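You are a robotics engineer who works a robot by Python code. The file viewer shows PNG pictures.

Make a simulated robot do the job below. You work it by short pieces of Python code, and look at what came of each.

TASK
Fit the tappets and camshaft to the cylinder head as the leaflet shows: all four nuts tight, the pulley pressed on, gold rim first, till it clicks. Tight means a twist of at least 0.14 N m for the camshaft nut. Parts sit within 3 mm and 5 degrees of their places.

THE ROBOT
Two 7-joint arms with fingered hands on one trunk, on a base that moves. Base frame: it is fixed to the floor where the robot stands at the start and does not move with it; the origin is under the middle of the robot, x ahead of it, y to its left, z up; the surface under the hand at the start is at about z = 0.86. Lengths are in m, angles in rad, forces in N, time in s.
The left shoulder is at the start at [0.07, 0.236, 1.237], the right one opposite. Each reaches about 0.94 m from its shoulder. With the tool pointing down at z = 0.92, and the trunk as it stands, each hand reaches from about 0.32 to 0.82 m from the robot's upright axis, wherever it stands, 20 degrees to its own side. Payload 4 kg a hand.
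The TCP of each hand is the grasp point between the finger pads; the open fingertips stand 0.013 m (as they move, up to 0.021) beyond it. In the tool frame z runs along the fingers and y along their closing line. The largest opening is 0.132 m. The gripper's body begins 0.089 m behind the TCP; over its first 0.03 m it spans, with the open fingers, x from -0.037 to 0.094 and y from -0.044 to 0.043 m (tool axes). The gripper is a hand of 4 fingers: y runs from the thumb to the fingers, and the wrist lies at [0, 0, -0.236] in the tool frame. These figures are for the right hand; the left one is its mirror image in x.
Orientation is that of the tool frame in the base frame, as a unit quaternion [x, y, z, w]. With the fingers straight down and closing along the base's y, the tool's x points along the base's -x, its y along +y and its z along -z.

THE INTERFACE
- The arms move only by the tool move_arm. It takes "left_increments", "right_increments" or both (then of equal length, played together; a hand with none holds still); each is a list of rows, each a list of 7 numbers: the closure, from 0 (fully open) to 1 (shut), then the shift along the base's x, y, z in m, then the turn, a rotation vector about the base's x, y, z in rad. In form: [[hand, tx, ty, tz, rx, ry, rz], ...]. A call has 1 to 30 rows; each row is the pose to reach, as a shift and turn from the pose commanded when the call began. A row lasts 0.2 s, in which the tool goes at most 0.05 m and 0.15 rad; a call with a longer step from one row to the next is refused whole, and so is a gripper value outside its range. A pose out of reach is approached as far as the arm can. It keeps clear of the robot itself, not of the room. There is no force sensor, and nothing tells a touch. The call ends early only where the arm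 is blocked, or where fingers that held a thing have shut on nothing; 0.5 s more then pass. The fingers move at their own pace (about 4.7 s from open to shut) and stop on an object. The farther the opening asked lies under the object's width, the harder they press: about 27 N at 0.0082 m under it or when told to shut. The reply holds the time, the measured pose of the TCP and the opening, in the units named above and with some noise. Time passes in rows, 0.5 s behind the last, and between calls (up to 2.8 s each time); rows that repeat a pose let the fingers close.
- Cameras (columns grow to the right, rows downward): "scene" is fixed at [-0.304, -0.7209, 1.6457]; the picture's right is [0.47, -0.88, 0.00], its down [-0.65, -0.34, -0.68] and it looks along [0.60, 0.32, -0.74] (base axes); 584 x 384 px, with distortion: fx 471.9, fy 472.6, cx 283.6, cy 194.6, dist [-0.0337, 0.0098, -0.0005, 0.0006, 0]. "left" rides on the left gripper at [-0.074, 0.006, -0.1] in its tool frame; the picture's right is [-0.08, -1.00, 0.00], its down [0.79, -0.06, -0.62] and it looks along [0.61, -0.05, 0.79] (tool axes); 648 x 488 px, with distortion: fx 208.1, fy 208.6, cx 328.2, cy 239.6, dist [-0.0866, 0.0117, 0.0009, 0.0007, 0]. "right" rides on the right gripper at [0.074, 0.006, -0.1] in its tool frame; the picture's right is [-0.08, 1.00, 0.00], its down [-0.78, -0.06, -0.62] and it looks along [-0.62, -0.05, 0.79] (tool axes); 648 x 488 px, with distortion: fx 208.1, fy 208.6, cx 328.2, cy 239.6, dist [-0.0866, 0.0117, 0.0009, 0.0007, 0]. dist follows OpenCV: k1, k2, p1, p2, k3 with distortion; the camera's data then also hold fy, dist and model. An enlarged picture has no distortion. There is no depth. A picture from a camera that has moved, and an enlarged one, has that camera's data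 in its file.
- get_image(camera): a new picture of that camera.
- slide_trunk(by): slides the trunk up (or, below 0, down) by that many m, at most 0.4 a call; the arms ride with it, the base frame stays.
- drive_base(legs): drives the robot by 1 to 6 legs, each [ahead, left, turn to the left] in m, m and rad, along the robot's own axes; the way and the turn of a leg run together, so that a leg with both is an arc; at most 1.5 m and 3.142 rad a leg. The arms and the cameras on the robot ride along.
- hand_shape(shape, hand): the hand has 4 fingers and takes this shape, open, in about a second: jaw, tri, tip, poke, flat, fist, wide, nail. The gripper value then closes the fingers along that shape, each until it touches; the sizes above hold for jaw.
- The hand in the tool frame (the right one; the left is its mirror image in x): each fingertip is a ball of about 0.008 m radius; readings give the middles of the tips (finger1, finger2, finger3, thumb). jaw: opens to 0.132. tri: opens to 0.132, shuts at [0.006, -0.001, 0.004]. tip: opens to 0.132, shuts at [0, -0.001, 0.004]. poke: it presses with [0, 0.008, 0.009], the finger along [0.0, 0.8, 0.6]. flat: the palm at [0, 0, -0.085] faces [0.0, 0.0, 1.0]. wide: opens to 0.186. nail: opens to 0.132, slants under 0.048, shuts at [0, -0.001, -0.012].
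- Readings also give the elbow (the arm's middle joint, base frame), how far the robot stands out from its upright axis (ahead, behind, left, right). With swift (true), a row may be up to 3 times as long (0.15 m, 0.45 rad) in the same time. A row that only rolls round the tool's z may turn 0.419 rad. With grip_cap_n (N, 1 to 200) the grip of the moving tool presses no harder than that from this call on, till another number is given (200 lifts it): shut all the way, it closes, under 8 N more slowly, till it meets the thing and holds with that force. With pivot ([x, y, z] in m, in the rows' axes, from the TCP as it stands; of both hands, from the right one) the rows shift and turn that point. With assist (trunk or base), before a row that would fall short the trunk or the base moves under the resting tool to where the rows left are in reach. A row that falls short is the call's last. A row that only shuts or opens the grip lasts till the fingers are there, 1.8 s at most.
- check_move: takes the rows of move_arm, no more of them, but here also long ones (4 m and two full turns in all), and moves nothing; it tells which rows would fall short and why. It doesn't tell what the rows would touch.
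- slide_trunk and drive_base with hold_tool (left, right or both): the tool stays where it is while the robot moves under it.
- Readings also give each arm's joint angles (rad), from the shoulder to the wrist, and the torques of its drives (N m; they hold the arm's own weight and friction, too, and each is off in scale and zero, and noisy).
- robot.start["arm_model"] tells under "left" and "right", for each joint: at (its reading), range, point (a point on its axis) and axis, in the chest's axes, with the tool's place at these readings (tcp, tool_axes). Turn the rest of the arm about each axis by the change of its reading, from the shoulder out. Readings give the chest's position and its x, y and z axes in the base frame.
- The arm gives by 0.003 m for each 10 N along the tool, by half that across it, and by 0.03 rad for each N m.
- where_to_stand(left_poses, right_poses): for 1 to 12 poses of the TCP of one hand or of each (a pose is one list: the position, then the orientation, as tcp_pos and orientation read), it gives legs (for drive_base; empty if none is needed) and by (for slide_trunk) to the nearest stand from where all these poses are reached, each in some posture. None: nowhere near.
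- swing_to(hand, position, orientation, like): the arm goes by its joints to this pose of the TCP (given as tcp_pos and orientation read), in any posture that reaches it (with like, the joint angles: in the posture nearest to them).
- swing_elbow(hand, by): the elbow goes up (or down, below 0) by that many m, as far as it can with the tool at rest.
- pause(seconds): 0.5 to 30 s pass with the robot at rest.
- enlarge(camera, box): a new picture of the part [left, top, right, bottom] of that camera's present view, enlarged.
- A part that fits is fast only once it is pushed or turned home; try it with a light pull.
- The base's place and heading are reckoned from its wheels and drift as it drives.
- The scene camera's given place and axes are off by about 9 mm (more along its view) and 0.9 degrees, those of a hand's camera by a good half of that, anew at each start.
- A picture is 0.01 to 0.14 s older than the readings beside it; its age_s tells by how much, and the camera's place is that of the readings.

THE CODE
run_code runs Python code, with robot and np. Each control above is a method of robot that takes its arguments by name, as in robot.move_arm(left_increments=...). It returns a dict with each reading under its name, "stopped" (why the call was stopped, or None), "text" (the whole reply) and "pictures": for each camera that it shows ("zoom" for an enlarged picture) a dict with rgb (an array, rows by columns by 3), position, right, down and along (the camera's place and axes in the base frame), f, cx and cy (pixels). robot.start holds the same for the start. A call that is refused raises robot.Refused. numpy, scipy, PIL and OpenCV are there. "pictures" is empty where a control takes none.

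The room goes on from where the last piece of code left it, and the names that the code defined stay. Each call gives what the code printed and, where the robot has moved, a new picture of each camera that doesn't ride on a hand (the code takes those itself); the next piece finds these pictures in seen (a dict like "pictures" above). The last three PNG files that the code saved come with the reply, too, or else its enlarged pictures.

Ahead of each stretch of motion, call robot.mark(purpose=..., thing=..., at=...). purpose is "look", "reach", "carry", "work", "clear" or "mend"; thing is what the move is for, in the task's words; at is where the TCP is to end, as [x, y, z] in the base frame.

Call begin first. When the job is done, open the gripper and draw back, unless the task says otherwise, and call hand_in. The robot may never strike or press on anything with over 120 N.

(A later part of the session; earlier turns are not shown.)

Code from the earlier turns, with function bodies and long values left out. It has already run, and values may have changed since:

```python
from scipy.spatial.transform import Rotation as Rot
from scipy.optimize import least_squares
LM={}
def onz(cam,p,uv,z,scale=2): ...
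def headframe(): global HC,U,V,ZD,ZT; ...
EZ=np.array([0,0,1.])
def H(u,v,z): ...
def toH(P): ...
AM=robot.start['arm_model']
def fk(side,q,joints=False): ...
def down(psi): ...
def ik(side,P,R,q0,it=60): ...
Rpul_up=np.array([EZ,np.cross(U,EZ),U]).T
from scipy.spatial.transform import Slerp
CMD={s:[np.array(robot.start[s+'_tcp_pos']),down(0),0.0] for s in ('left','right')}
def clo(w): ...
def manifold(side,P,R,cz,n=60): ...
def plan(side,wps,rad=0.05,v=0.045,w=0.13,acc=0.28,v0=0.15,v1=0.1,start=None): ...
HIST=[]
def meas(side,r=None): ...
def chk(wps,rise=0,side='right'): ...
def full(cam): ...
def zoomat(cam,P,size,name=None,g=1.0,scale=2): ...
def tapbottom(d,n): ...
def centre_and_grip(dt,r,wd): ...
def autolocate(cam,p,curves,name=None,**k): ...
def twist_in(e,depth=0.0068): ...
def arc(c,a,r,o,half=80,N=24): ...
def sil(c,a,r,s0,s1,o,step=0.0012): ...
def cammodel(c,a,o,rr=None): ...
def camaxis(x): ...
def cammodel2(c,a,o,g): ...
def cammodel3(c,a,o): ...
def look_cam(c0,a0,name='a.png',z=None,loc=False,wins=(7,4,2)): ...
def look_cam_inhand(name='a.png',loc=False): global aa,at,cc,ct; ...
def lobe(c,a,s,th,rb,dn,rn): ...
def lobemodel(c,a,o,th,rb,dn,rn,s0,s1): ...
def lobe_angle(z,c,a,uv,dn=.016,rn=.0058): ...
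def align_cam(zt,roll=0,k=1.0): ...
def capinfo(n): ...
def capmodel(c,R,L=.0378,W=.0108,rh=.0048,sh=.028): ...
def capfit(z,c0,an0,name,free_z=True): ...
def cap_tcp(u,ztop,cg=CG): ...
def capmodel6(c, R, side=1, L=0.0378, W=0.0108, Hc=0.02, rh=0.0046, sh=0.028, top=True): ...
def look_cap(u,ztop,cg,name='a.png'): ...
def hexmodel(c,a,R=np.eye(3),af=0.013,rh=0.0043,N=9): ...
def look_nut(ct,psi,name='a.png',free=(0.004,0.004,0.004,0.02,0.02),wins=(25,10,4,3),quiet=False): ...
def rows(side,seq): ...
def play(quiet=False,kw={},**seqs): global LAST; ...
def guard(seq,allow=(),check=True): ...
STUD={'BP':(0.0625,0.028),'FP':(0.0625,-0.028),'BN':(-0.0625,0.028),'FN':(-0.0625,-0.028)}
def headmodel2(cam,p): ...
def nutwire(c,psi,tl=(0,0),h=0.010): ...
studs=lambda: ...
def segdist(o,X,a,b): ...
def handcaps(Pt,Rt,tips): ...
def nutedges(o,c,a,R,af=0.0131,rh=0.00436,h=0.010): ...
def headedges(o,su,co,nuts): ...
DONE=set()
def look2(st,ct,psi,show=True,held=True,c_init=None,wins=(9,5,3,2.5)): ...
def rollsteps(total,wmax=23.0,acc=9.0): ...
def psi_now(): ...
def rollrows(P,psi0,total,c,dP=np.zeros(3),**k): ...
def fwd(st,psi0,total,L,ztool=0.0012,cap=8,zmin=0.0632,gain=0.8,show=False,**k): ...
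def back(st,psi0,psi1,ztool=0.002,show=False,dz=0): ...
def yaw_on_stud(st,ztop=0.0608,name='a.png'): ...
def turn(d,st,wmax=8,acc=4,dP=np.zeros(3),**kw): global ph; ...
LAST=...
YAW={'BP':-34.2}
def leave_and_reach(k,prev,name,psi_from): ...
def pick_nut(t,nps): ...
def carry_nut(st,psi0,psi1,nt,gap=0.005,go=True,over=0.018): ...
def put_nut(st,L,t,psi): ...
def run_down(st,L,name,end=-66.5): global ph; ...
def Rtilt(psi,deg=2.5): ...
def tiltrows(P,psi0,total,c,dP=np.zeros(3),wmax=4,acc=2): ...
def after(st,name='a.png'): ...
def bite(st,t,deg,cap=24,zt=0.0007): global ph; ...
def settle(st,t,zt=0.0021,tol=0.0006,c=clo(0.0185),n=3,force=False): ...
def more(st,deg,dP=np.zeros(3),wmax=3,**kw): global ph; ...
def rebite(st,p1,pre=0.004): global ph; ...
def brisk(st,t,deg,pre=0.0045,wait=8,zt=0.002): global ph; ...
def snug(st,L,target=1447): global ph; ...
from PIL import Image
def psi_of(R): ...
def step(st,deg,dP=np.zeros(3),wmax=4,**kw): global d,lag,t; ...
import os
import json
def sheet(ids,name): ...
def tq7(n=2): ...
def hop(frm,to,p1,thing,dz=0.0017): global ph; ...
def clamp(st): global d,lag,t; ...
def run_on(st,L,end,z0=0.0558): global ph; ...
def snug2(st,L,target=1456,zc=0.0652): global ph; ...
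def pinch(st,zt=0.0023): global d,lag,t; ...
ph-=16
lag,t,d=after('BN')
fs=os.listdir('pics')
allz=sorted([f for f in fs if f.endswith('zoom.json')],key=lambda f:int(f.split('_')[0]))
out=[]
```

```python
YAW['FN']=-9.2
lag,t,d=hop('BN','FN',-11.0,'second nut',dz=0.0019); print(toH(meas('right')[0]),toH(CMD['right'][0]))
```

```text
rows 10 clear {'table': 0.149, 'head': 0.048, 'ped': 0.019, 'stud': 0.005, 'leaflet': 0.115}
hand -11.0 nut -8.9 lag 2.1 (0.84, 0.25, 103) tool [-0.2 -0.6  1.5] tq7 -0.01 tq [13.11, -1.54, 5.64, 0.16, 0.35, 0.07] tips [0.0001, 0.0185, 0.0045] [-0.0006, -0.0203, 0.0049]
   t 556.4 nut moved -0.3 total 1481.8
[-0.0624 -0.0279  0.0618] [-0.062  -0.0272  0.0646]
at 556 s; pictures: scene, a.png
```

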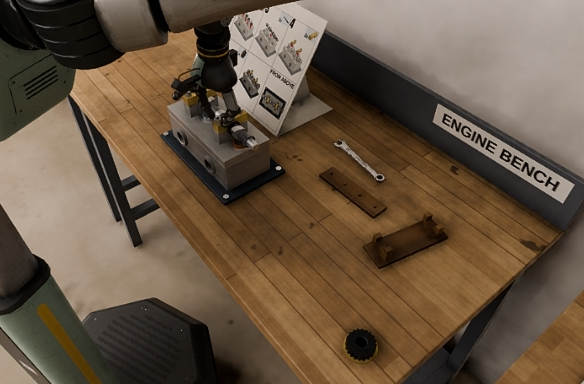

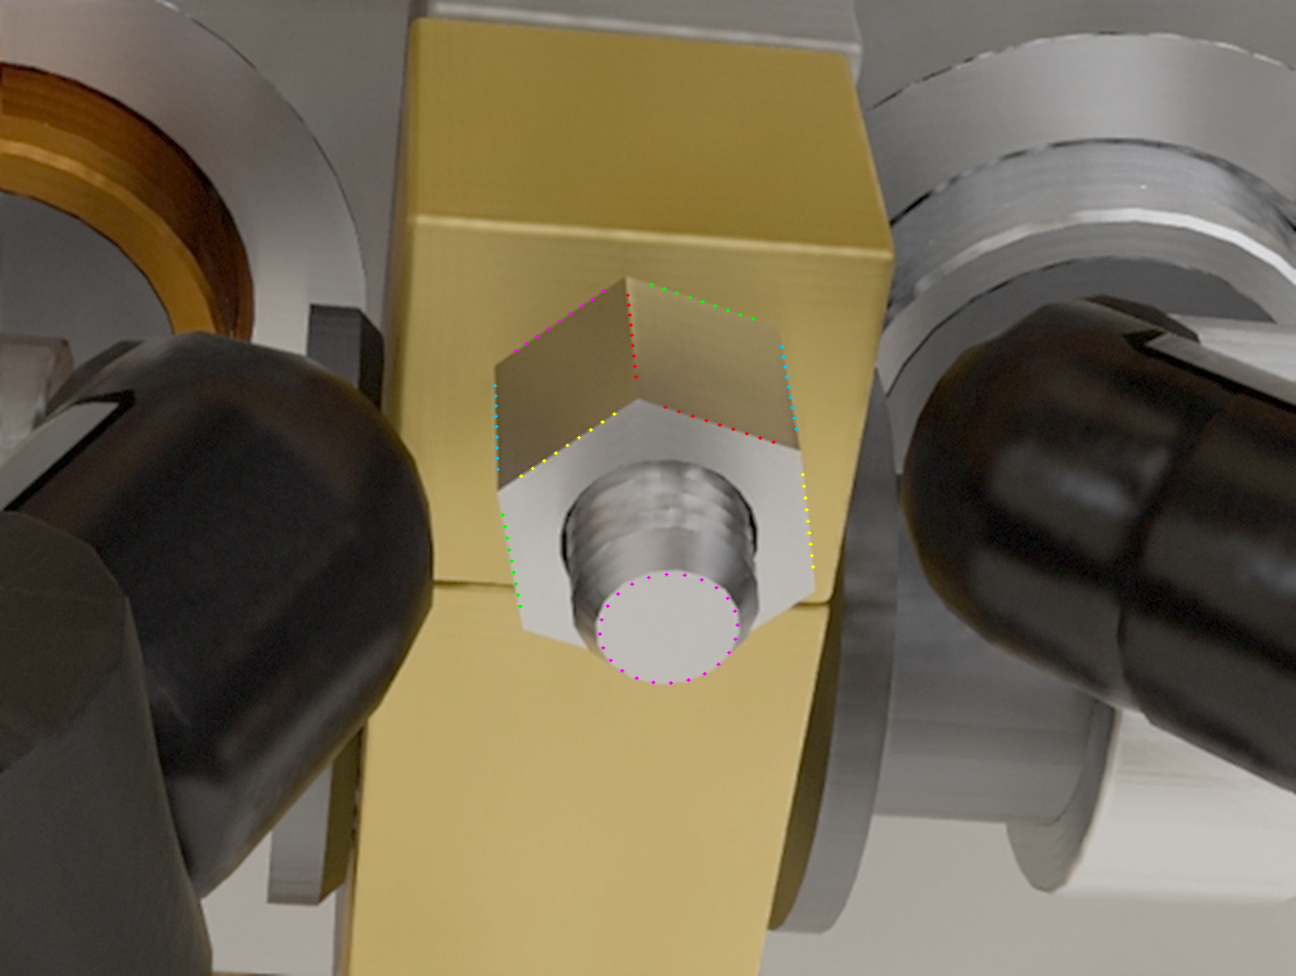

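```python
robot.mark(purpose='work',thing='second nut: tighten it',at=H(*STUD['FN'],0.062).tolist())
pinch('FN',zt=0.003)
```

```text
hand -11.0 nut -8.7 lag 2.3 (0.77, 0.27, 79) tool [ 0.3 -0.3  2.7] tq7 0.01 tq [13.52, -0.69, 5.67, 0.28, 0.24, 0.05] tips [-0.0006, 0.012, 0.0044] [0.0004, -0.0142, 0.0025]
   t 558.4 nut moved -0.2 total 1481.7
at 558 s; pictures: scene, a.png
```

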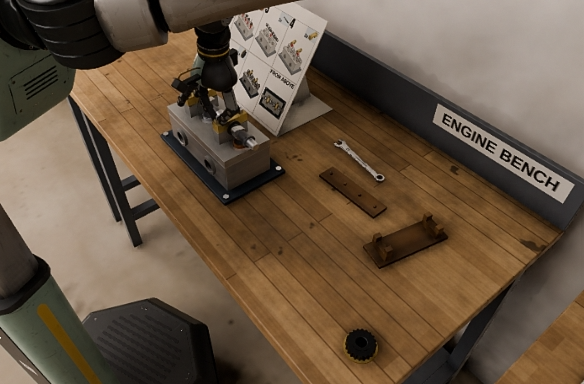

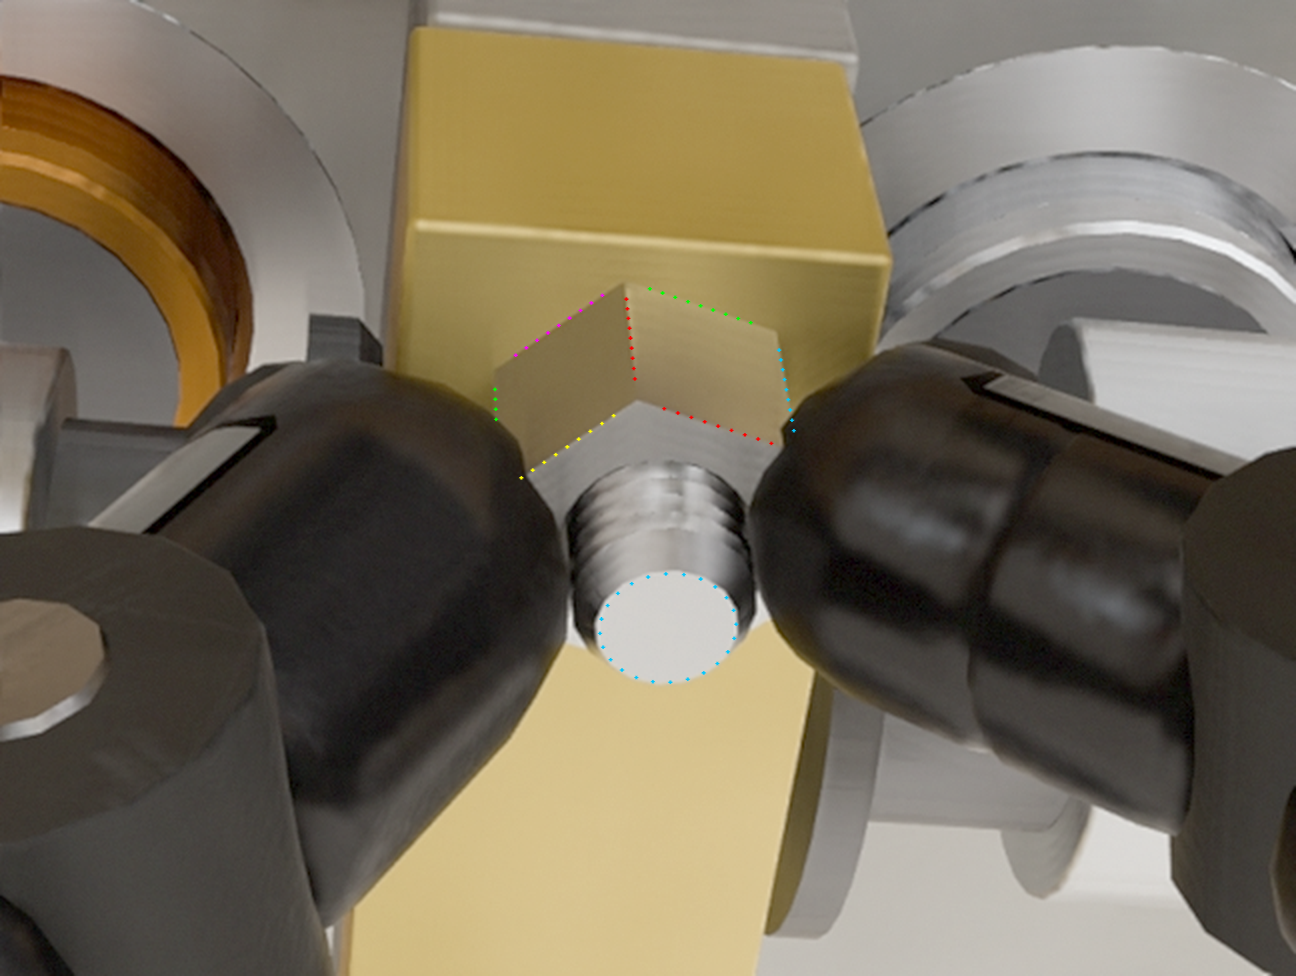

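```python
P1,R0_,c0=CMD['right']; dP=-0.0027*EZ+down(ph)@np.array([0.0002,0,0])
s=[(P1+dP*a,R0_,1.0) for a in(0.4,0.8,1)]+[(P1+dP,R0_,1.0)]*5+tiltrows(P1+dP,ph,-13,1.0,wmax=3); ph-=13
play(right=s,kw=dict(grip_cap_n=200),quiet=True); lag,t,d=after('FN'); tq7(1)
```

```text
hand -24.0 nut -10.5 lag 13.5 (0.58, 0.49, 67) tool [-0.9 -0.5  4.1] tq7 0.27 tq [12.58, -1.86, 6.0, -0.31, 0.99, -0.34] tips [0.0001, 0.0114, 0.0038] [0.0001, -0.0138, 0.0027]
   t 561.3 nut moved 1.8 total 1483.4
   tq7 [0.27, 0.24] net 0.222
at 562 s; pictures: scene, a.png
```

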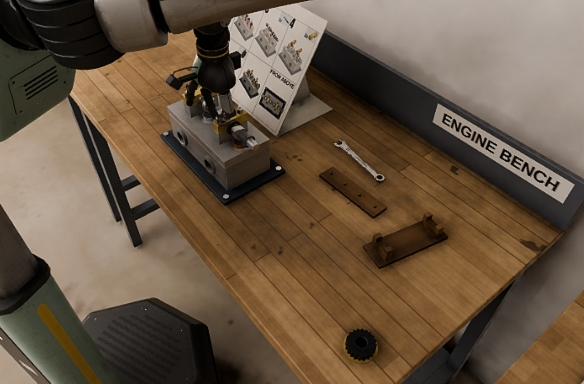

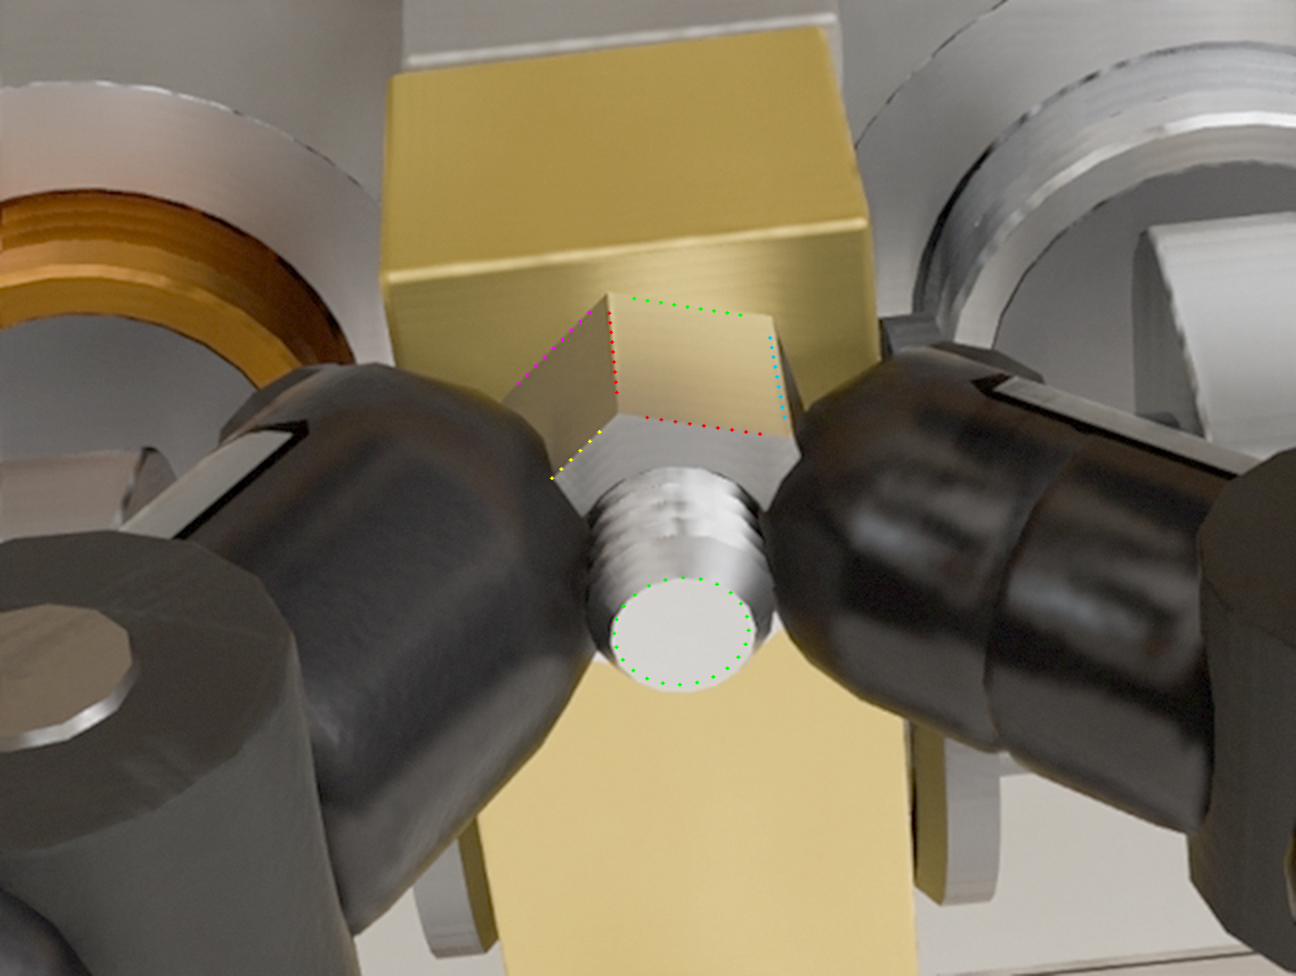

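```python
step('FN',7,dP=down(ph)@np.array([0.0006,0,0]),wmax=3); tq7(1)
```

```text
hand -31.0 nut -8.6 lag 22.4 (0.85, 0.26, 102) tool [ 8.1 -0.3  0.4] tq7 -0.01 tq [8.67, -3.34, 4.45, 4.65, 2.48, 2.83] tips [-0.0003, 0.007, 0.0029] [0.0004, -0.0114, 0.0017]
   t 562.9 nut moved -1.8 total 1481.6
   tq7 [-0.01, 0.06] net -0.008
at 563 s; pictures: scene, a.png
```

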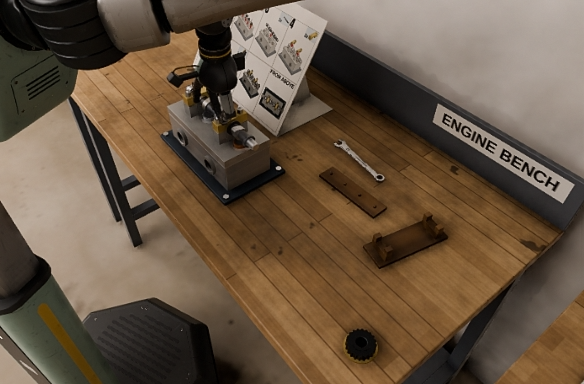

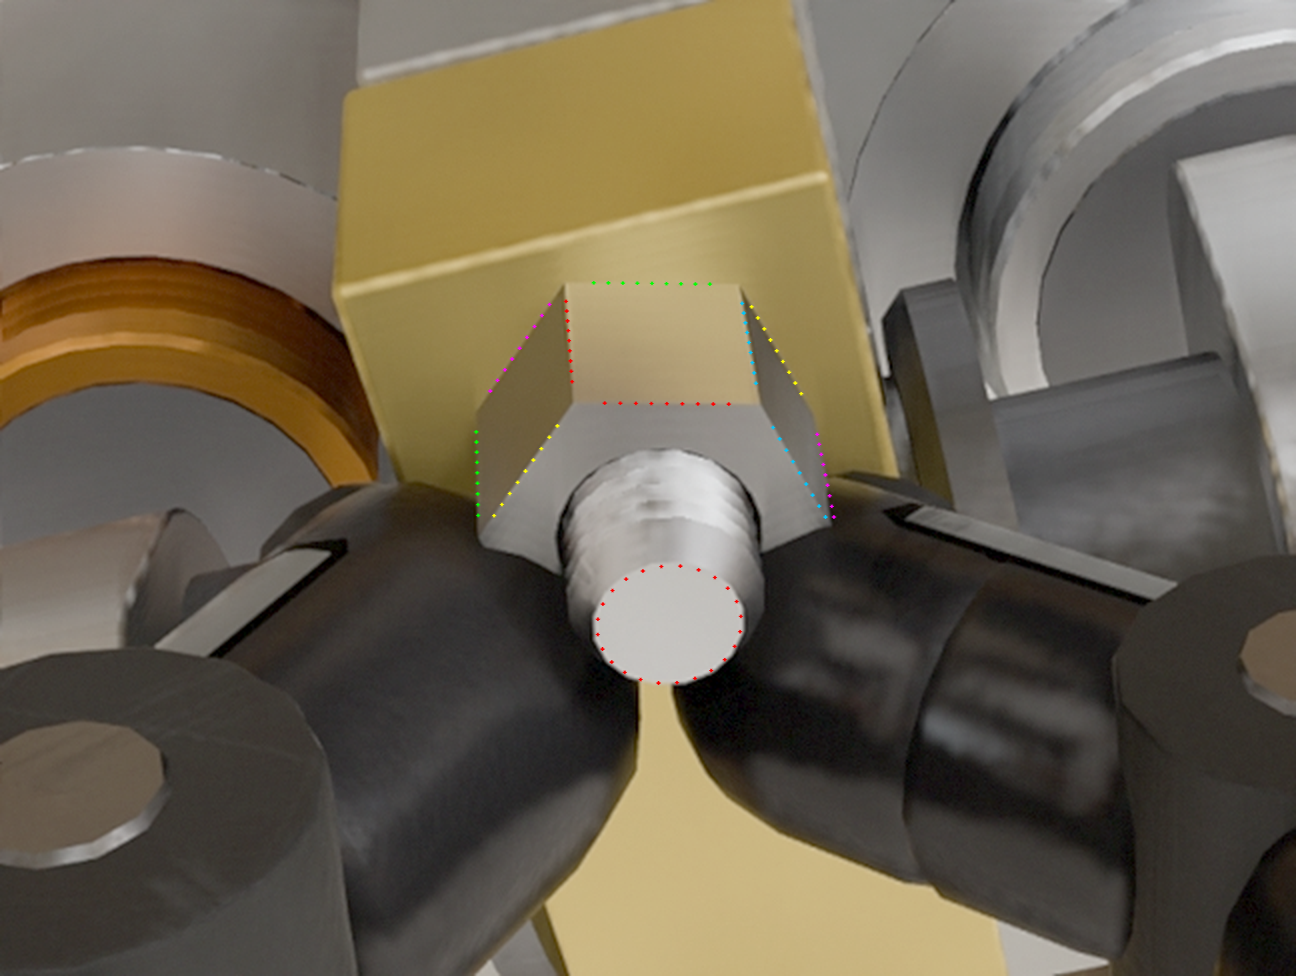

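```python
def big(z,name,g=0.6,s=2.4):
    im=(255*(z['rgb']/255.)**g).astype(np.uint8); Image.fromarray(im).resize((int(im.shape[1]*s),int(im.shape[0]*s)),Image.LANCZOS).save(name)
full('scene'); zp=zoomat('scene',LM['pul']-[0,0,0.01],0.045); big(zp,'a.png',0.45)
zn=zoomat('scene',H(-0.14,0,0.03),0.05); big(zn,'h.png')
full('right'); zr=zoomat('right',H(-0.135,0,0.03),0.035); big(zr,'l.png',s=2)
print(AM['right']['range'])
```

```text
[[-1.15192, 2.96706], [-0.40143, 2.56563], [-2.56563, 2.56563], [0.03491, 2.51327], [-1.46608, 1.46608], [-2.00713, 2.00713], [-3.00197, 3.00197]]
at 563 s; pictures: a.png, h.png, l.png
```

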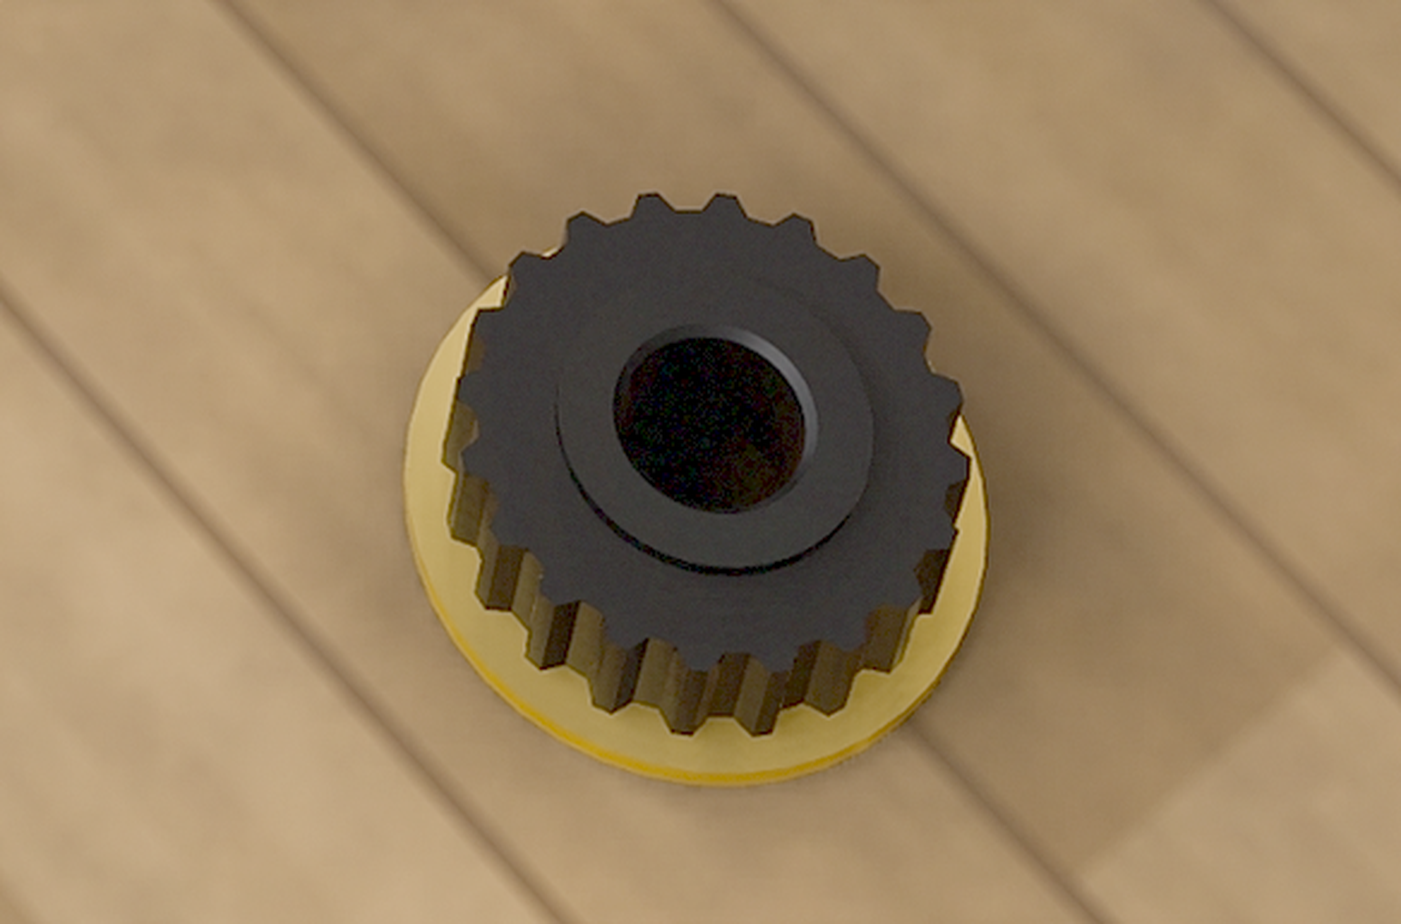

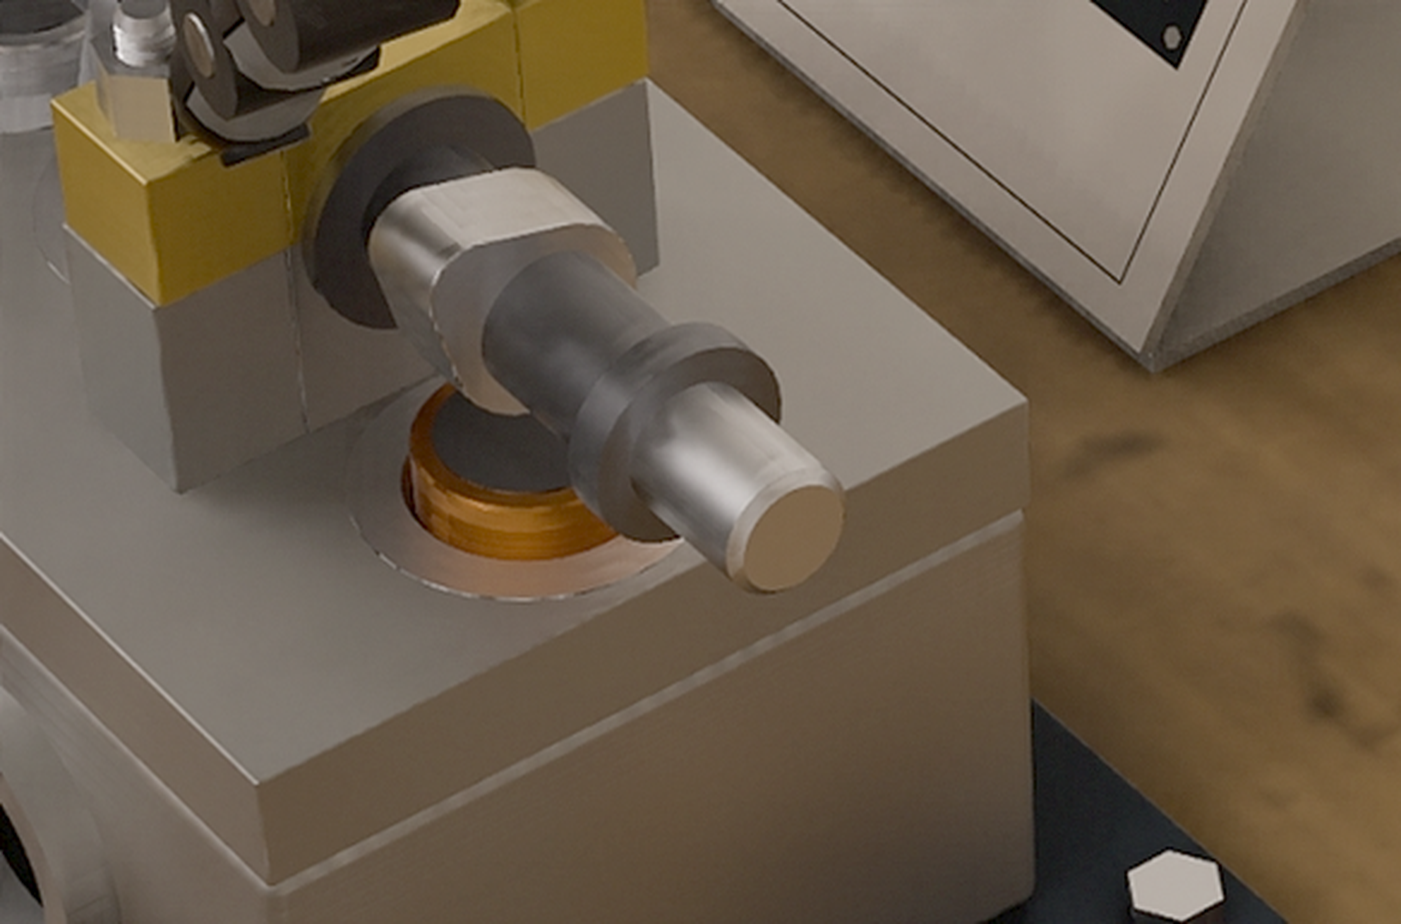

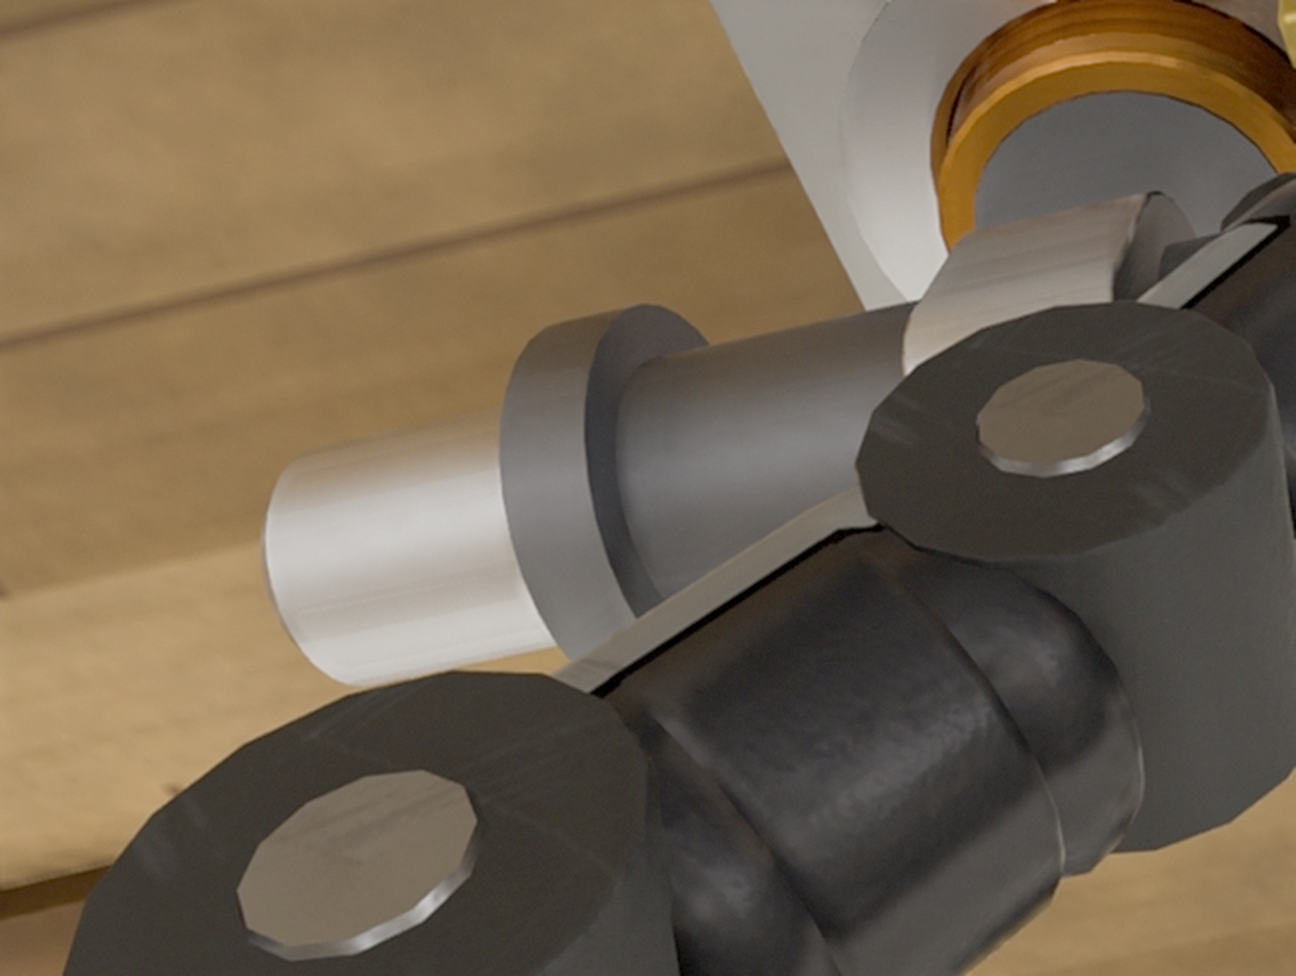

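```python
def toothed(c,a,e1,rt,rr,ph0,N=20,wt=0.045,wr=0.092,k=4):
    a=np.array(a,float)/np.linalg.norm(a); e1=e1-(e1@a)*a; e1/=np.linalg.norm(e1); e2=np.cross(a,e1); out=[]
    for i in range(N):
        b=ph0+2*np.pi*i/N; pts=[c+r*(np.cos(b+d)*e1+np.sin(b+d)*e2) for r,d in((rr,-wr),(rt,-wt),(rt,wt),(rr,wr),(rr,2*np.pi/N-wr))]
        out+=[np.linspace(p,q,k+2)[1:-1] for p,q in zip(pts[:-1],pts[1:])]
    return out
s_=2.4
def bp(px,z): return onz('scene',zp,(np.array(px)+0.5)/s_*2-0.5,z)
rimpx=[(404,470),(415,385),(445,325),(490,282),(410,545),(440,630),(500,705),(600,765),(720,784),(830,765),(920,700),(975,605),(988,520),(980,455)]
tips=[(650,195),(724,195),(803,217),(870,260),(926,318),(958,388),(968,468),(955,540),(915,602),(853,647),(780,670),(700,668),(622,643),(552,600),(497,538),(465,468),(460,388),(477,318),(515,258),(575,215)]
hub=[(557,410),(575,490),(640,550),(730,568),(810,545),(865,480),(873,420),(850,350)]
bore=[(613,410),(630,465),(680,505),(730,514),(790,485),(818,425),(790,360),(710,323),(645,345)]
def cfit(px,z):
    P=np.array([bp(p,z) for p in px]); x=least_squares(lambda x:np.linalg.norm(P[:,:2]-x[:2],axis=1)-x[2],[*P.mean(0)[:2],0.02]); return x.x,np.abs(x.fun).max(),P
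c0_,e,_=cfit(rimpx,ZT+0.0005); print('rim',c0_,e)
for nm,px in(('tips',tips),('hub',hub),('bore',bore)):
    zz=min(np.arange(0.005,0.03,0.0002),key=lambda h:np.linalg.norm(cfit(px,ZT+h)[0][:2]-c0_[:2])); x,e,P=cfit(px,ZT+zz); print(nm,round(zz,4),x,e)
    if nm=='tips': an=np.degrees(np.arctan2(P[:,1]-x[1],P[:,0]-x[0])); TPH=np.degrees(np.angle(np.exp(1j*np.radians(an*20)).mean()))/20; print('tooth phase',TPH)
PUL=np.array([*c0_[:2],ZT])
```

```text
rim [ 0.0966 -0.6501  0.0307] 0.0007553540113145081
tips 0.0174 [ 0.0967 -0.6504  0.0262] 0.0001995967466725812
tooth phase 1.1518018413408337
hub 0.0194 [ 0.0966 -0.6501  0.0165] 0.0005841140022160227
bore 0.0194 [ 0.0966 -0.6503  0.0104] 0.00038038838905911886
at 563 s; pictures: none, as the robot has not moved
```

```python
psP=-115.85; RP=down(psP); GP=PUL+[0,0,0.0150]
def Rsw(a): return Slerp([0,1],Rot.from_matrix([RP,Rpul_up]))(a).as_matrix()
P0=CMD['right'][0]
wp=[(P0+0.04*EZ,down(-35)),(H(-0.3,-0.06,0.06),down(-80)),(GP+0.04*EZ,RP),(GP,RP),(GP+0.05*EZ,RP),(H(-0.42,-0.05,-0.01),Rsw(0.35)),(H(-0.30,-0.015,0.02),Rsw(0.72)),(H(-0.215,0,0.03),Rsw(1)),(H(-0.15,0,0.03),Rsw(1))]
r=chk(wp); print(r['text'])
q=np.array(LAST['right_joint angles']); cz=LAST['chest position'][2]
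for P,R in wp:
    q,e=ik('right',P-[0.0027,-0.0024,cz],R,q); pts=fk('right',q,True)[2]+[0.0027,-0.0024,cz]; print(np.round(q,2),round(e,4),'elbow',np.round(pts[3],3))
print(toH(GP))
S=manifold('right',H(-0.16,0,0.03),Rpul_up,cz,120); S=S[np.argsort(S[:,2])]
for q_ in S[::max(1,len(S)//12)]: print(np.round(q_,2),np.round(fk('right',q_,True)[2][3]+[0,0,cz],3))
```

```text
right hand would fall short: row 2, 3, 8 (row 2: joint 4, 5 at its end (1 is at the shoulder); short by 0.213 m and 0.698 rad; another posture of the arm reaches the last pose; with assist the robot looks for a place from which the rows are in reach)
right hand would fall short: row 2, 3, 8 (row 2: joint 4, 5 at its end (1 is at the shoulder); short by 0.213 m and 0.698 rad; another posture of the arm reaches the last pose; with assist the robot looks for a place from which the rows are in reach)
right fingertips at the last pose, as now bent (base frame): [[0.413, -0.325, 1.012], [0.348, -0.297, 0.989], [0.412, -0.324, 0.966], [0.33, -0.29, 0.989]]
[ 1.96  0.83 -2.02  2.46 -1.27  0.05  2.19] 0.0 elbow [ 0.312 -0.472  1.461]
[ 0.37  1.98 -0.87  2.51 -1.   -0.15  2.1 ] 0.0277 elbow [ 0.047 -0.564  1.491]
[ 0.28  2.02 -1.62  1.86 -0.25  0.15  1.96] 0.0 elbow [ 0.033 -0.562  1.494]
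[ 0.12  1.91 -1.56  1.79 -0.14  0.13  2.01] 0.0 elbow [ 0.06  -0.574  1.462]
[ 0.21  2.05 -1.58  1.88 -0.21  0.17  1.98] 0.0 elbow [ 0.042 -0.559  1.505]
[ 0.38  2.01 -1.61  1.9  -0.12  0.61  2.04] 0.0 elbow [ 0.023 -0.563  1.487]
[ 0.43  1.78 -1.71  1.75  0.39  1.01  2.35] 0.0 elbow [ 0.049 -0.582  1.411]
[-0.66  1.36 -0.49  1.59  0.61  1.23  2.57] 0.0 elbow [ 0.039 -0.573  1.29 ]
[-0.54  1.34 -0.52  1.73  0.35  1.08  2.37] 0.0 elbow [ 0.044 -0.571  1.281]
[-0.5715 -0.082  -0.0856]
[ 1.01  1.26 -2.57  1.57  1.33  0.88  2.89] [ 0.158 -0.559  1.289]
[ 1.    1.27 -2.54  1.57  1.32  0.88  2.88] [ 0.155 -0.56   1.289]
[ 0.95  1.29 -2.46  1.59  1.26  0.91  2.86] [ 0.146 -0.562  1.29 ]
[ 0.62  1.38 -1.99  1.63  1.01  1.    2.74] [ 0.112 -0.569  1.293]
[ 0.38  1.4  -1.7   1.65  0.9   1.03  2.68] [ 0.097 -0.571  1.293]
[ 0.23  1.41 -1.51  1.66  0.83  1.04  2.64] [ 0.089 -0.572  1.292]
[ 0.13  1.41 -1.39  1.67  0.79  1.05  2.62] [ 0.084 -0.572  1.292]
[-0.36  1.39 -0.8   1.69  0.56  1.09  2.49] [ 0.058 -0.571  1.288]
[-0.67  1.3  -0.33  1.72  0.22  1.11  2.31] [ 0.026 -0.566  1.277]
[-0.68  1.29 -0.31  1.72  0.2   1.12  2.29] [ 0.024 -0.565  1.276]
[-0.75  1.14 -0.02  1.71 -0.3   1.11  2.02] [-0.009 -0.549  1.248]
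[-0.63  0.92  0.19  1.65 -0.94  1.02  1.67] [-0.029 -0.514  1.191]
[-0.52  0.77  0.32  1.58 -1.29  0.9   1.5 ] [-0.028 -0.483  1.151]
[-0.46  0.68  0.4   1.54 -1.47  0.8   1.43] [-0.023 -0.463  1.129]
[-0.46  0.68  0.4   1.54 -1.47  0.8   1.43] [-0.023 -0.463  1.129]
[-0.46  0.68  0.4   1.54 -1.47  0.8   1.43] [-0.023 -0.463  1.129]
[2.62 1.79 2.57 1.7  0.43 1.1  2.42] [ 0.045 -0.57   1.285]
at 563 s; pictures: scene
```

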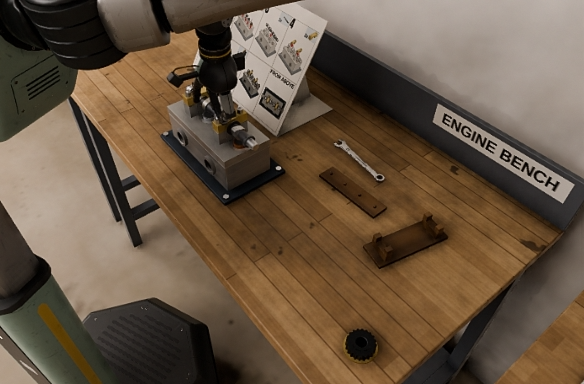

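```python
cj=clo(0.074)
Pm=meas('right')[0]; Ptop=H(-0.0625,-0.026,0.10)
s1=plan('right',[(np.array([0.325,-0.37,1.05]),down(-62),0.15),(np.array([0.19,-0.57,0.97]),down(-105),cj),(GP+0.05*EZ,RP,cj),(GP+0.028*EZ,RP,cj)],start=(Ptop,down(-33),0.0),rad=[0.1,0.08,0.02])
s2=plan('right',[(GP+0.045*EZ,RP,1),(H(-0.42,-0.05,-0.005),Rsw(0.35),1),(H(-0.30,-0.015,0.022),Rsw(0.72),1),(H(-0.225,0,0.03),Rsw(1),1),(H(-0.15,0,0.03),Rsw(1),1)],start=(GP,RP,1.0))
print(len(s1),len(s2))
r=chk([(Ptop,down(-33))]+[x[:2] for x in s1]+[(GP,RP)])
r=chk([(Ptop,down(-33))]+[x[:2] for x in s1[1::2]]+[(GP,RP)]+[x[:2] for x in s2])
for c,r in HIST:
    if r['clock'] in(96.7,148.8,151.5,113.4): print(r['right_tcp_pos'],r['right_joint angles'],r['right_elbow'],psi_of(c['right'][1]))
```

```text
17 18
right hand would fall short: row 7, 8, 9, 10, 11, 12, 13, 14, 15, 16, 17, 18, 19 (row 7: joint 3, 5 at its end (1 is at the shoulder); short by 0.008 m and 0.017 rad; another posture of the arm reaches the last pose; with assist the robot looks for a place from which the rows are in reach)
right hand would fall short: row 4, 5, 6, 7, 8, 9, 10, 11, 12, 13, 14, 15, 16, 17, 18, 19, 20, 24 (row 4: joint 3, 5 at its end (1 is at the shoulder); short by 0.007 m and 0.017 rad; another posture of the arm reaches the last pose; with assist the robot looks for a place from which the rows are in reach)
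[0.1709, -0.4098, 0.886] [1.107, 1.611, -2.236, 2.208, -0.522, -0.55, -0.894] [0.0689, -0.5858, 1.4113] 66.57135092352372
[0.3511, -0.6466, 0.9105] [1.272, 1.442, -1.983, 1.346, -0.862, 0.11, 0.564] [0.1352, -0.5767, 1.4054] -34.92575590424103
[0.1291, -0.5408, 0.8804] [1.606, 2.016, -2.505, 1.936, -0.705, -0.297, 0.229] [-0.0643, -0.5551, 1.4055] -25.19038340220114
[0.1321, -0.5409, 0.8775] [1.623, 2.014, -2.517, 1.932, -0.71, -0.3, 0.23] [-0.0609, -0.5561, 1.3998] -25.19038340220114
at 563 s; pictures: scene
```

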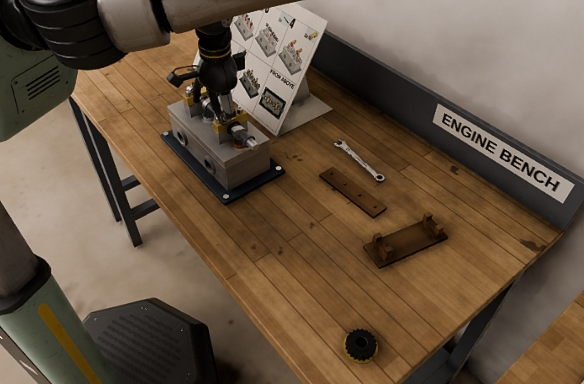

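```python
def short(wps):
    r=robot.check_move(right_increments=rows('right',[(np.array(P),R,0.5) for P,R in wps])); return r['text'].split('\n')[0][:150]
def path1(v1,v2):
    return plan('right',[(np.array(v1),down(-62),0.15),(np.array(v2),down(-100),cj),(GP+0.055*EZ,RP,cj),(GP+0.028*EZ,RP,cj)],start=(Ptop,down(-33),0.0),rad=[0.1,0.08,0.02])
for v1,v2 in [((0.33,-0.37,1.02),(0.22,-0.54,0.94)),((0.36,-0.38,1.03),(0.26,-0.57,0.95)),((0.38,-0.39,1.04),(0.29,-0.59,0.96)),((0.40,-0.40,1.04),(0.32,-0.61,0.96)),((0.42,-0.42,1.04),(0.34,-0.63,0.96))]:
    s1=path1(v1,v2); print(v1,v2,len(s1),short([(Ptop,down(-33))]+[x[:2] for x in s1]+[(GP,RP)]))
    print('    ',short([(Ptop,down(-33))]+[x[:2] for x in s1[1::2]][:10]+[(GP,RP)]+[x[:2] for x in s2]))
```

```text
(0.33, -0.37, 1.02) (0.22, -0.54, 0.94) 17 every row is in reach
     right hand would fall short: row 23, 24, 25, 26, 27, 28 (row 23: joint 3, 5 at its end (1 is at the shoulder); short by 0.003 m and 0.017 rad; another
(0.36, -0.38, 1.03) (0.26, -0.57, 0.95) 17 every row is in reach
     right hand would fall short: row 23, 24, 25, 26, 27, 28 (row 23: joint 3, 5 at its end (1 is at the shoulder); short by 0.003 m and 0.017 rad; another
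(0.38, -0.39, 1.04) (0.29, -0.59, 0.96) 18 every row is in reach
     right hand would fall short: row 24, 25, 26, 27, 28, 29 (row 24: joint 3, 5 at its end (1 is at the shoulder); short by 0.003 m and 0.017 rad; another
(0.4, -0.4, 1.04) (0.32, -0.61, 0.96) 18 every row is in reach
     right hand would fall short: row 24, 25, 26, 27, 28, 29 (row 24: joint 3, 5 at its end (1 is at the shoulder); short by 0.003 m and 0.017 rad; another
(0.42, -0.42, 1.04) (0.34, -0.63, 0.96) 19 every row is in reach
     right hand would fall short: row 24, 25, 26, 27, 28, 29 (row 24: joint 3, 5 at its end (1 is at the shoulder); short by 0.003 m and 0.017 rad; another
at 563 s; pictures: scene
```

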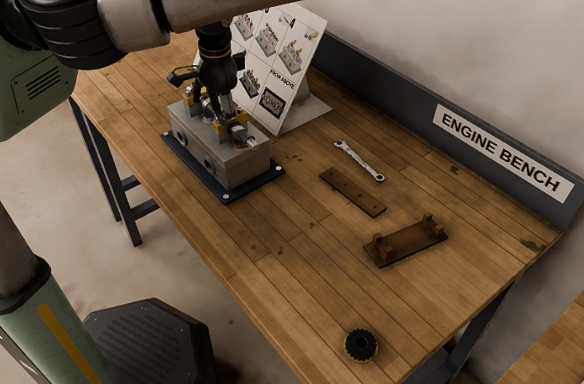

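```python
s1=path1((0.335,-0.37,1.025),(0.225,-0.545,0.945)); head=[(Ptop,down(-33))]+[x[:2] for x in s1[1::2]][:9]
def path2(v):
    return plan('right',[(GP+0.045*EZ,RP,1)]+v+[(H(-0.215,0,0.03),Rsw(1),1),(H(-0.15,0,0.03),Rsw(1),1)],start=(GP,RP,1.0))
var={'direct':[(H(-0.42,-0.05,-0.005),Rsw(0.35),1),(H(-0.30,-0.015,0.022),Rsw(0.72),1)],
     'late':[(H(-0.40,-0.05,0.0),Rsw(0.2),1),(H(-0.27,-0.015,0.03),Rsw(0.6),1)],
     'high':[(H(-0.44,-0.06,0.05),Rsw(0.3),1),(H(-0.29,-0.02,0.075),Rsw(0.8),1)],
     'in':[(H(-0.43,-0.12,0.01),Rsw(0.35),1),(H(-0.28,-0.07,0.03),Rsw(0.85),1)],
     'out':[(H(-0.43,0.02,0.0),Rsw(0.3),1),(H(-0.29,0.03,0.03),Rsw(0.7),1)]}
for k,v in var.items():
    s2=path2(v)
    for dz in (0,0.04,0.07):
        print(k,len(s2),dz,short((head+[(P+dz*EZ,R) for P,R in [(GP,RP)]+[x[:2] for x in s2]])[-30:]))
```

```text
direct 18 0 right hand would fall short: row 25 (row 25: joint 7 at its end (1 is at the shoulder); short by 0.006 m and 0.035 rad; another posture of the arm rea
direct 18 0.04 right hand would fall short: row 25, 26, 27, 28 (row 25: joint 3, 5 at its end (1 is at the shoulder); short by 0.011 m and 0.07 rad; another posture 
direct 18 0.07 every row is in reach
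late 19 0 right hand would fall short: row 25, 26, 27, 28, 29 (row 25: joint 3, 5 at its end (1 is at the shoulder); short by 0.008 m and 0.087 rad; another pos
late 19 0.04 right hand would fall short: row 26, 27, 28, 29 (row 26: joint 3, 5 at its end (1 is at the shoulder); short by 0.005 m and 0.052 rad; another posture
late 19 0.07 every row is in reach
high 18 0 right hand would fall short: row 24, 25, 26, 27, 28 (row 24: joint 3, 5 at its end (1 is at the shoulder); short by 0.004 m and 0.017 rad; another pos
high 18 0.04 right hand would fall short: row 25, 26, 27, 28 (row 25: joint 3, 5 at its end (1 is at the shoulder); short by 0.009 m and 0.035 rad; another posture
high 18 0.07 every row is in reach
in 18 0 right hand would fall short: row 24, 25, 26, 27, 28 (row 24: joint 3, 5 at its end (1 is at the shoulder); short by 0.011 m and 0.035 rad; another pos
in 18 0.04 right hand would fall short: row 25, 26, 27, 28 (row 25: joint 3, 5 at its end (1 is at the shoulder); short by 0.012 m and 0.035 rad; another posture
in 18 0.07 every row is in reach
out 18 0 right hand would fall short: row 24 (row 24: joint 3 at its end (1 is at the shoulder); short by 0.017 m and 0.105 rad; another posture of the arm rea
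out 18 0.04 right hand would fall short: row 25, 26, 27, 28 (row 25: joint 3, 5 at its end (1 is at the shoulder); short by 0.013 m and 0.087 rad; another posture
out 18 0.07 every row is in reach
at 563 s; pictures: scene
```

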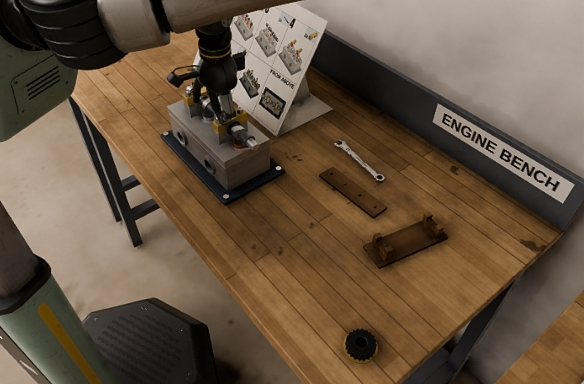

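```python
s2=path2(var['direct'])
for dz in (0.07,0.08,0.09,0.10):
    s1=plan('right',[(np.array((0.345,-0.375,1.035)),down(-62),0.15),(np.array((0.24,-0.56,0.985)),down(-98),cj),(GP+(0.022+dz)*EZ,RP,cj)],start=(Ptop,down(-33),0.0),rad=[0.1,0.08])
    print(dz,len(s1),short([(Ptop,down(-33))]+[x[:2] for x in s1]))
    head=[(Ptop,down(-33))]+[x[:2] for x in s1[1::2]][:9]
    print('   ',short(head+[(P+dz*EZ,R) for P,R in [(GP,RP)]+[x[:2] for x in s2]]))
    S=manifold('right',H(-0.17,0,0.03),Rpul_up,cz-dz,80); S=S[(S[:,0]>0.6)&(S[:,0]<1.9)]; S=S[np.argsort(S[:,0])]
    for q_ in S[::max(1,len(S)//4)]: print('     ',np.round(q_,2))
```

```text
0.07 16 every row is in reach
    every row is in reach
      [ 0.77  1.61 -2.    1.86  0.78  1.03  2.65]
      [ 0.93  1.61 -2.14  1.86  0.77  1.04  2.64]
      [ 1.24  1.63 -2.43  1.87  0.71  1.05  2.62]
      [ 1.31  1.64 -2.49  1.87  0.69  1.05  2.61]
      [ 1.4   1.65 -2.57  1.87  0.66  1.05  2.59]
      [ 1.4   1.65 -2.57  1.87  0.66  1.05  2.59]
0.08 16 every row is in reach
    every row is in reach
      [ 0.82  1.64 -2.02  1.89  0.74  1.04  2.64]
      [ 0.96  1.65 -2.15  1.89  0.71  1.04  2.63]
      [ 1.23  1.68 -2.37  1.9   0.63  1.05  2.59]
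      [ 1.32  1.69 -2.44  1.9   0.59  1.06  2.57]
0.09 16 every row is in reach
    every row is in reach
      [ 0.87  1.67 -2.03  1.92  0.69  1.04  2.63]
      [ 0.99  1.68 -2.14  1.92  0.66  1.05  2.61]
      [ 1.23  1.71 -2.33  1.93  0.56  1.06  2.57]
      [ 1.32  1.73 -2.4   1.93  0.51  1.06  2.55]
      [ 1.53  1.79 -2.52  1.94  0.35  1.08  2.48]
0.1 16 every row is in reach
    every row is in reach
      [ 0.91  1.71 -2.04  1.95  0.64  1.04  2.62]
      [ 1.02  1.72 -2.13  1.95  0.6   1.05  2.6 ]
      [ 1.22  1.75 -2.28  1.96  0.51  1.06  2.56]
      [ 1.33  1.77 -2.36  1.96  0.44  1.07  2.53]
      [ 1.52  1.83 -2.46  1.97  0.28  1.08  2.46]
      [ 1.63  1.87 -2.51  1.97  0.16  1.08  2.41]
at 563 s; pictures: scene
```

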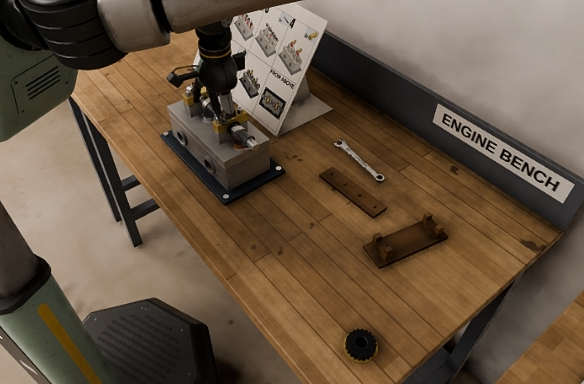

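```python
P0,R0_,c0=CMD['right']; Pr=P0+down(ph)@np.array([-0.006,0,0])+0.002*EZ; Ptop=Pr+0.04*EZ
robot.mark(purpose='clear',thing='second nut',at=Ptop.tolist())
s=[(Pr,R0_,clo(0.012)),(Pr,R0_,clo(0.028)),(Pr+0.005*EZ,Rtilt(ph,3.5),clo(0.04)),(Pr+0.018*EZ,Rtilt(ph-1,2),clo(0.05)),(Pr+0.033*EZ,Rtilt(ph-2,0.7),clo(0.06)),(Ptop,down(-33),clo(0.07))]
play(right=s,kw=dict(grip_cap_n=200)); ph=-33
lag,t,d=after('FN')
robot.mark(purpose='reach',thing='pulley',at=GP.tolist())
LAST=robot.hand_shape(shape='jaw',hand='right'); CMD['right'][2]=0.0
s1=plan('right',[(np.array((0.345,-0.375,1.035)),down(-62),0.15),(np.array((0.24,-0.56,0.985)),down(-98),cj),(GP+(0.022+0.09)*EZ,RP,cj)],rad=[0.1,0.08]); guard(s1)
```

```text
right t 565.8 stopped None P [ 0.3546 -0.2075  1.0633] err mm [ 0.6 -0.3 -3.9] rot err [ 0.0046 -0.0055 -0.0043] w 0.0616
  tips [[0.0225, 0.1022, -0.0121], [-0.0002, 0.0387, 0.0048], [-0.0229, 0.103, -0.0122], [-0.0003, -0.0404, 0.0038]] 
  q [1.963, 0.845, -2.025, 2.461, -1.271, 0.037, 2.145] tq [13.05, -2.59, 5.42, -0.95, 0.11, -0.07, -0.01] chest [0.0049, 0.0001, 1.3764]
hand -33.0 nut -8.7 lag 24.3 (0.88, 0.25, 131) tool [ 6.1 -0.7 40.6] tq7 -0.01 tq [13.05, -2.59, 5.42, -0.95, 0.11, -0.07] tips [-0.0002, 0.0387, 0.0048] [-0.0003, -0.0404, 0.0038]
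   t 565.8 nut moved 0.1 total 1481.7
rows 16 clear {'table': 0.112, 'head': 0.062, 'ped': 0.042, 'stud': 0.009, 'leaflet': 0.102}
Traceback (most recent call last):
  File "code210", line 8, in <module>
    s1=plan('right',[(np.array((0.345,-0.375,1.035)),down(-62),0.15),(np.array((0.24,-0.56,0.985)),down(-98),cj),(GP+(0.022+0.09)*EZ,RP,cj)],rad=[0.1,0.08]); guard(s1)
                                                                                                                                                              ~~~~~^^^^
  File "code106", line 28, in guard
    assert r['text'].startswith('every'),r['text']
           ~~~~~~~~~~~~~~~~~~~~^^^^^^^^^
AssertionError: right hand would fall short: row 7, 8, 9, 10, 11, 12, 13, 14, 15, 16, 17 (row 7: joint 3, 5 at its end (1 is at the shoulder); short by 0.03 m and 0.087 rad; another posture of the arm reaches the last pose; with assist the robot looks for a place from which the rows are in reach)
right fingertips at the last pose, as now bent (base frame): [[0.174, -0.663, 0.981], [0.162, -0.682, 0.98], [0.154, -0.704, 0.981], [0.031, -0.619, 0.981]]
at 567 s; pictures: scene, a.png
```

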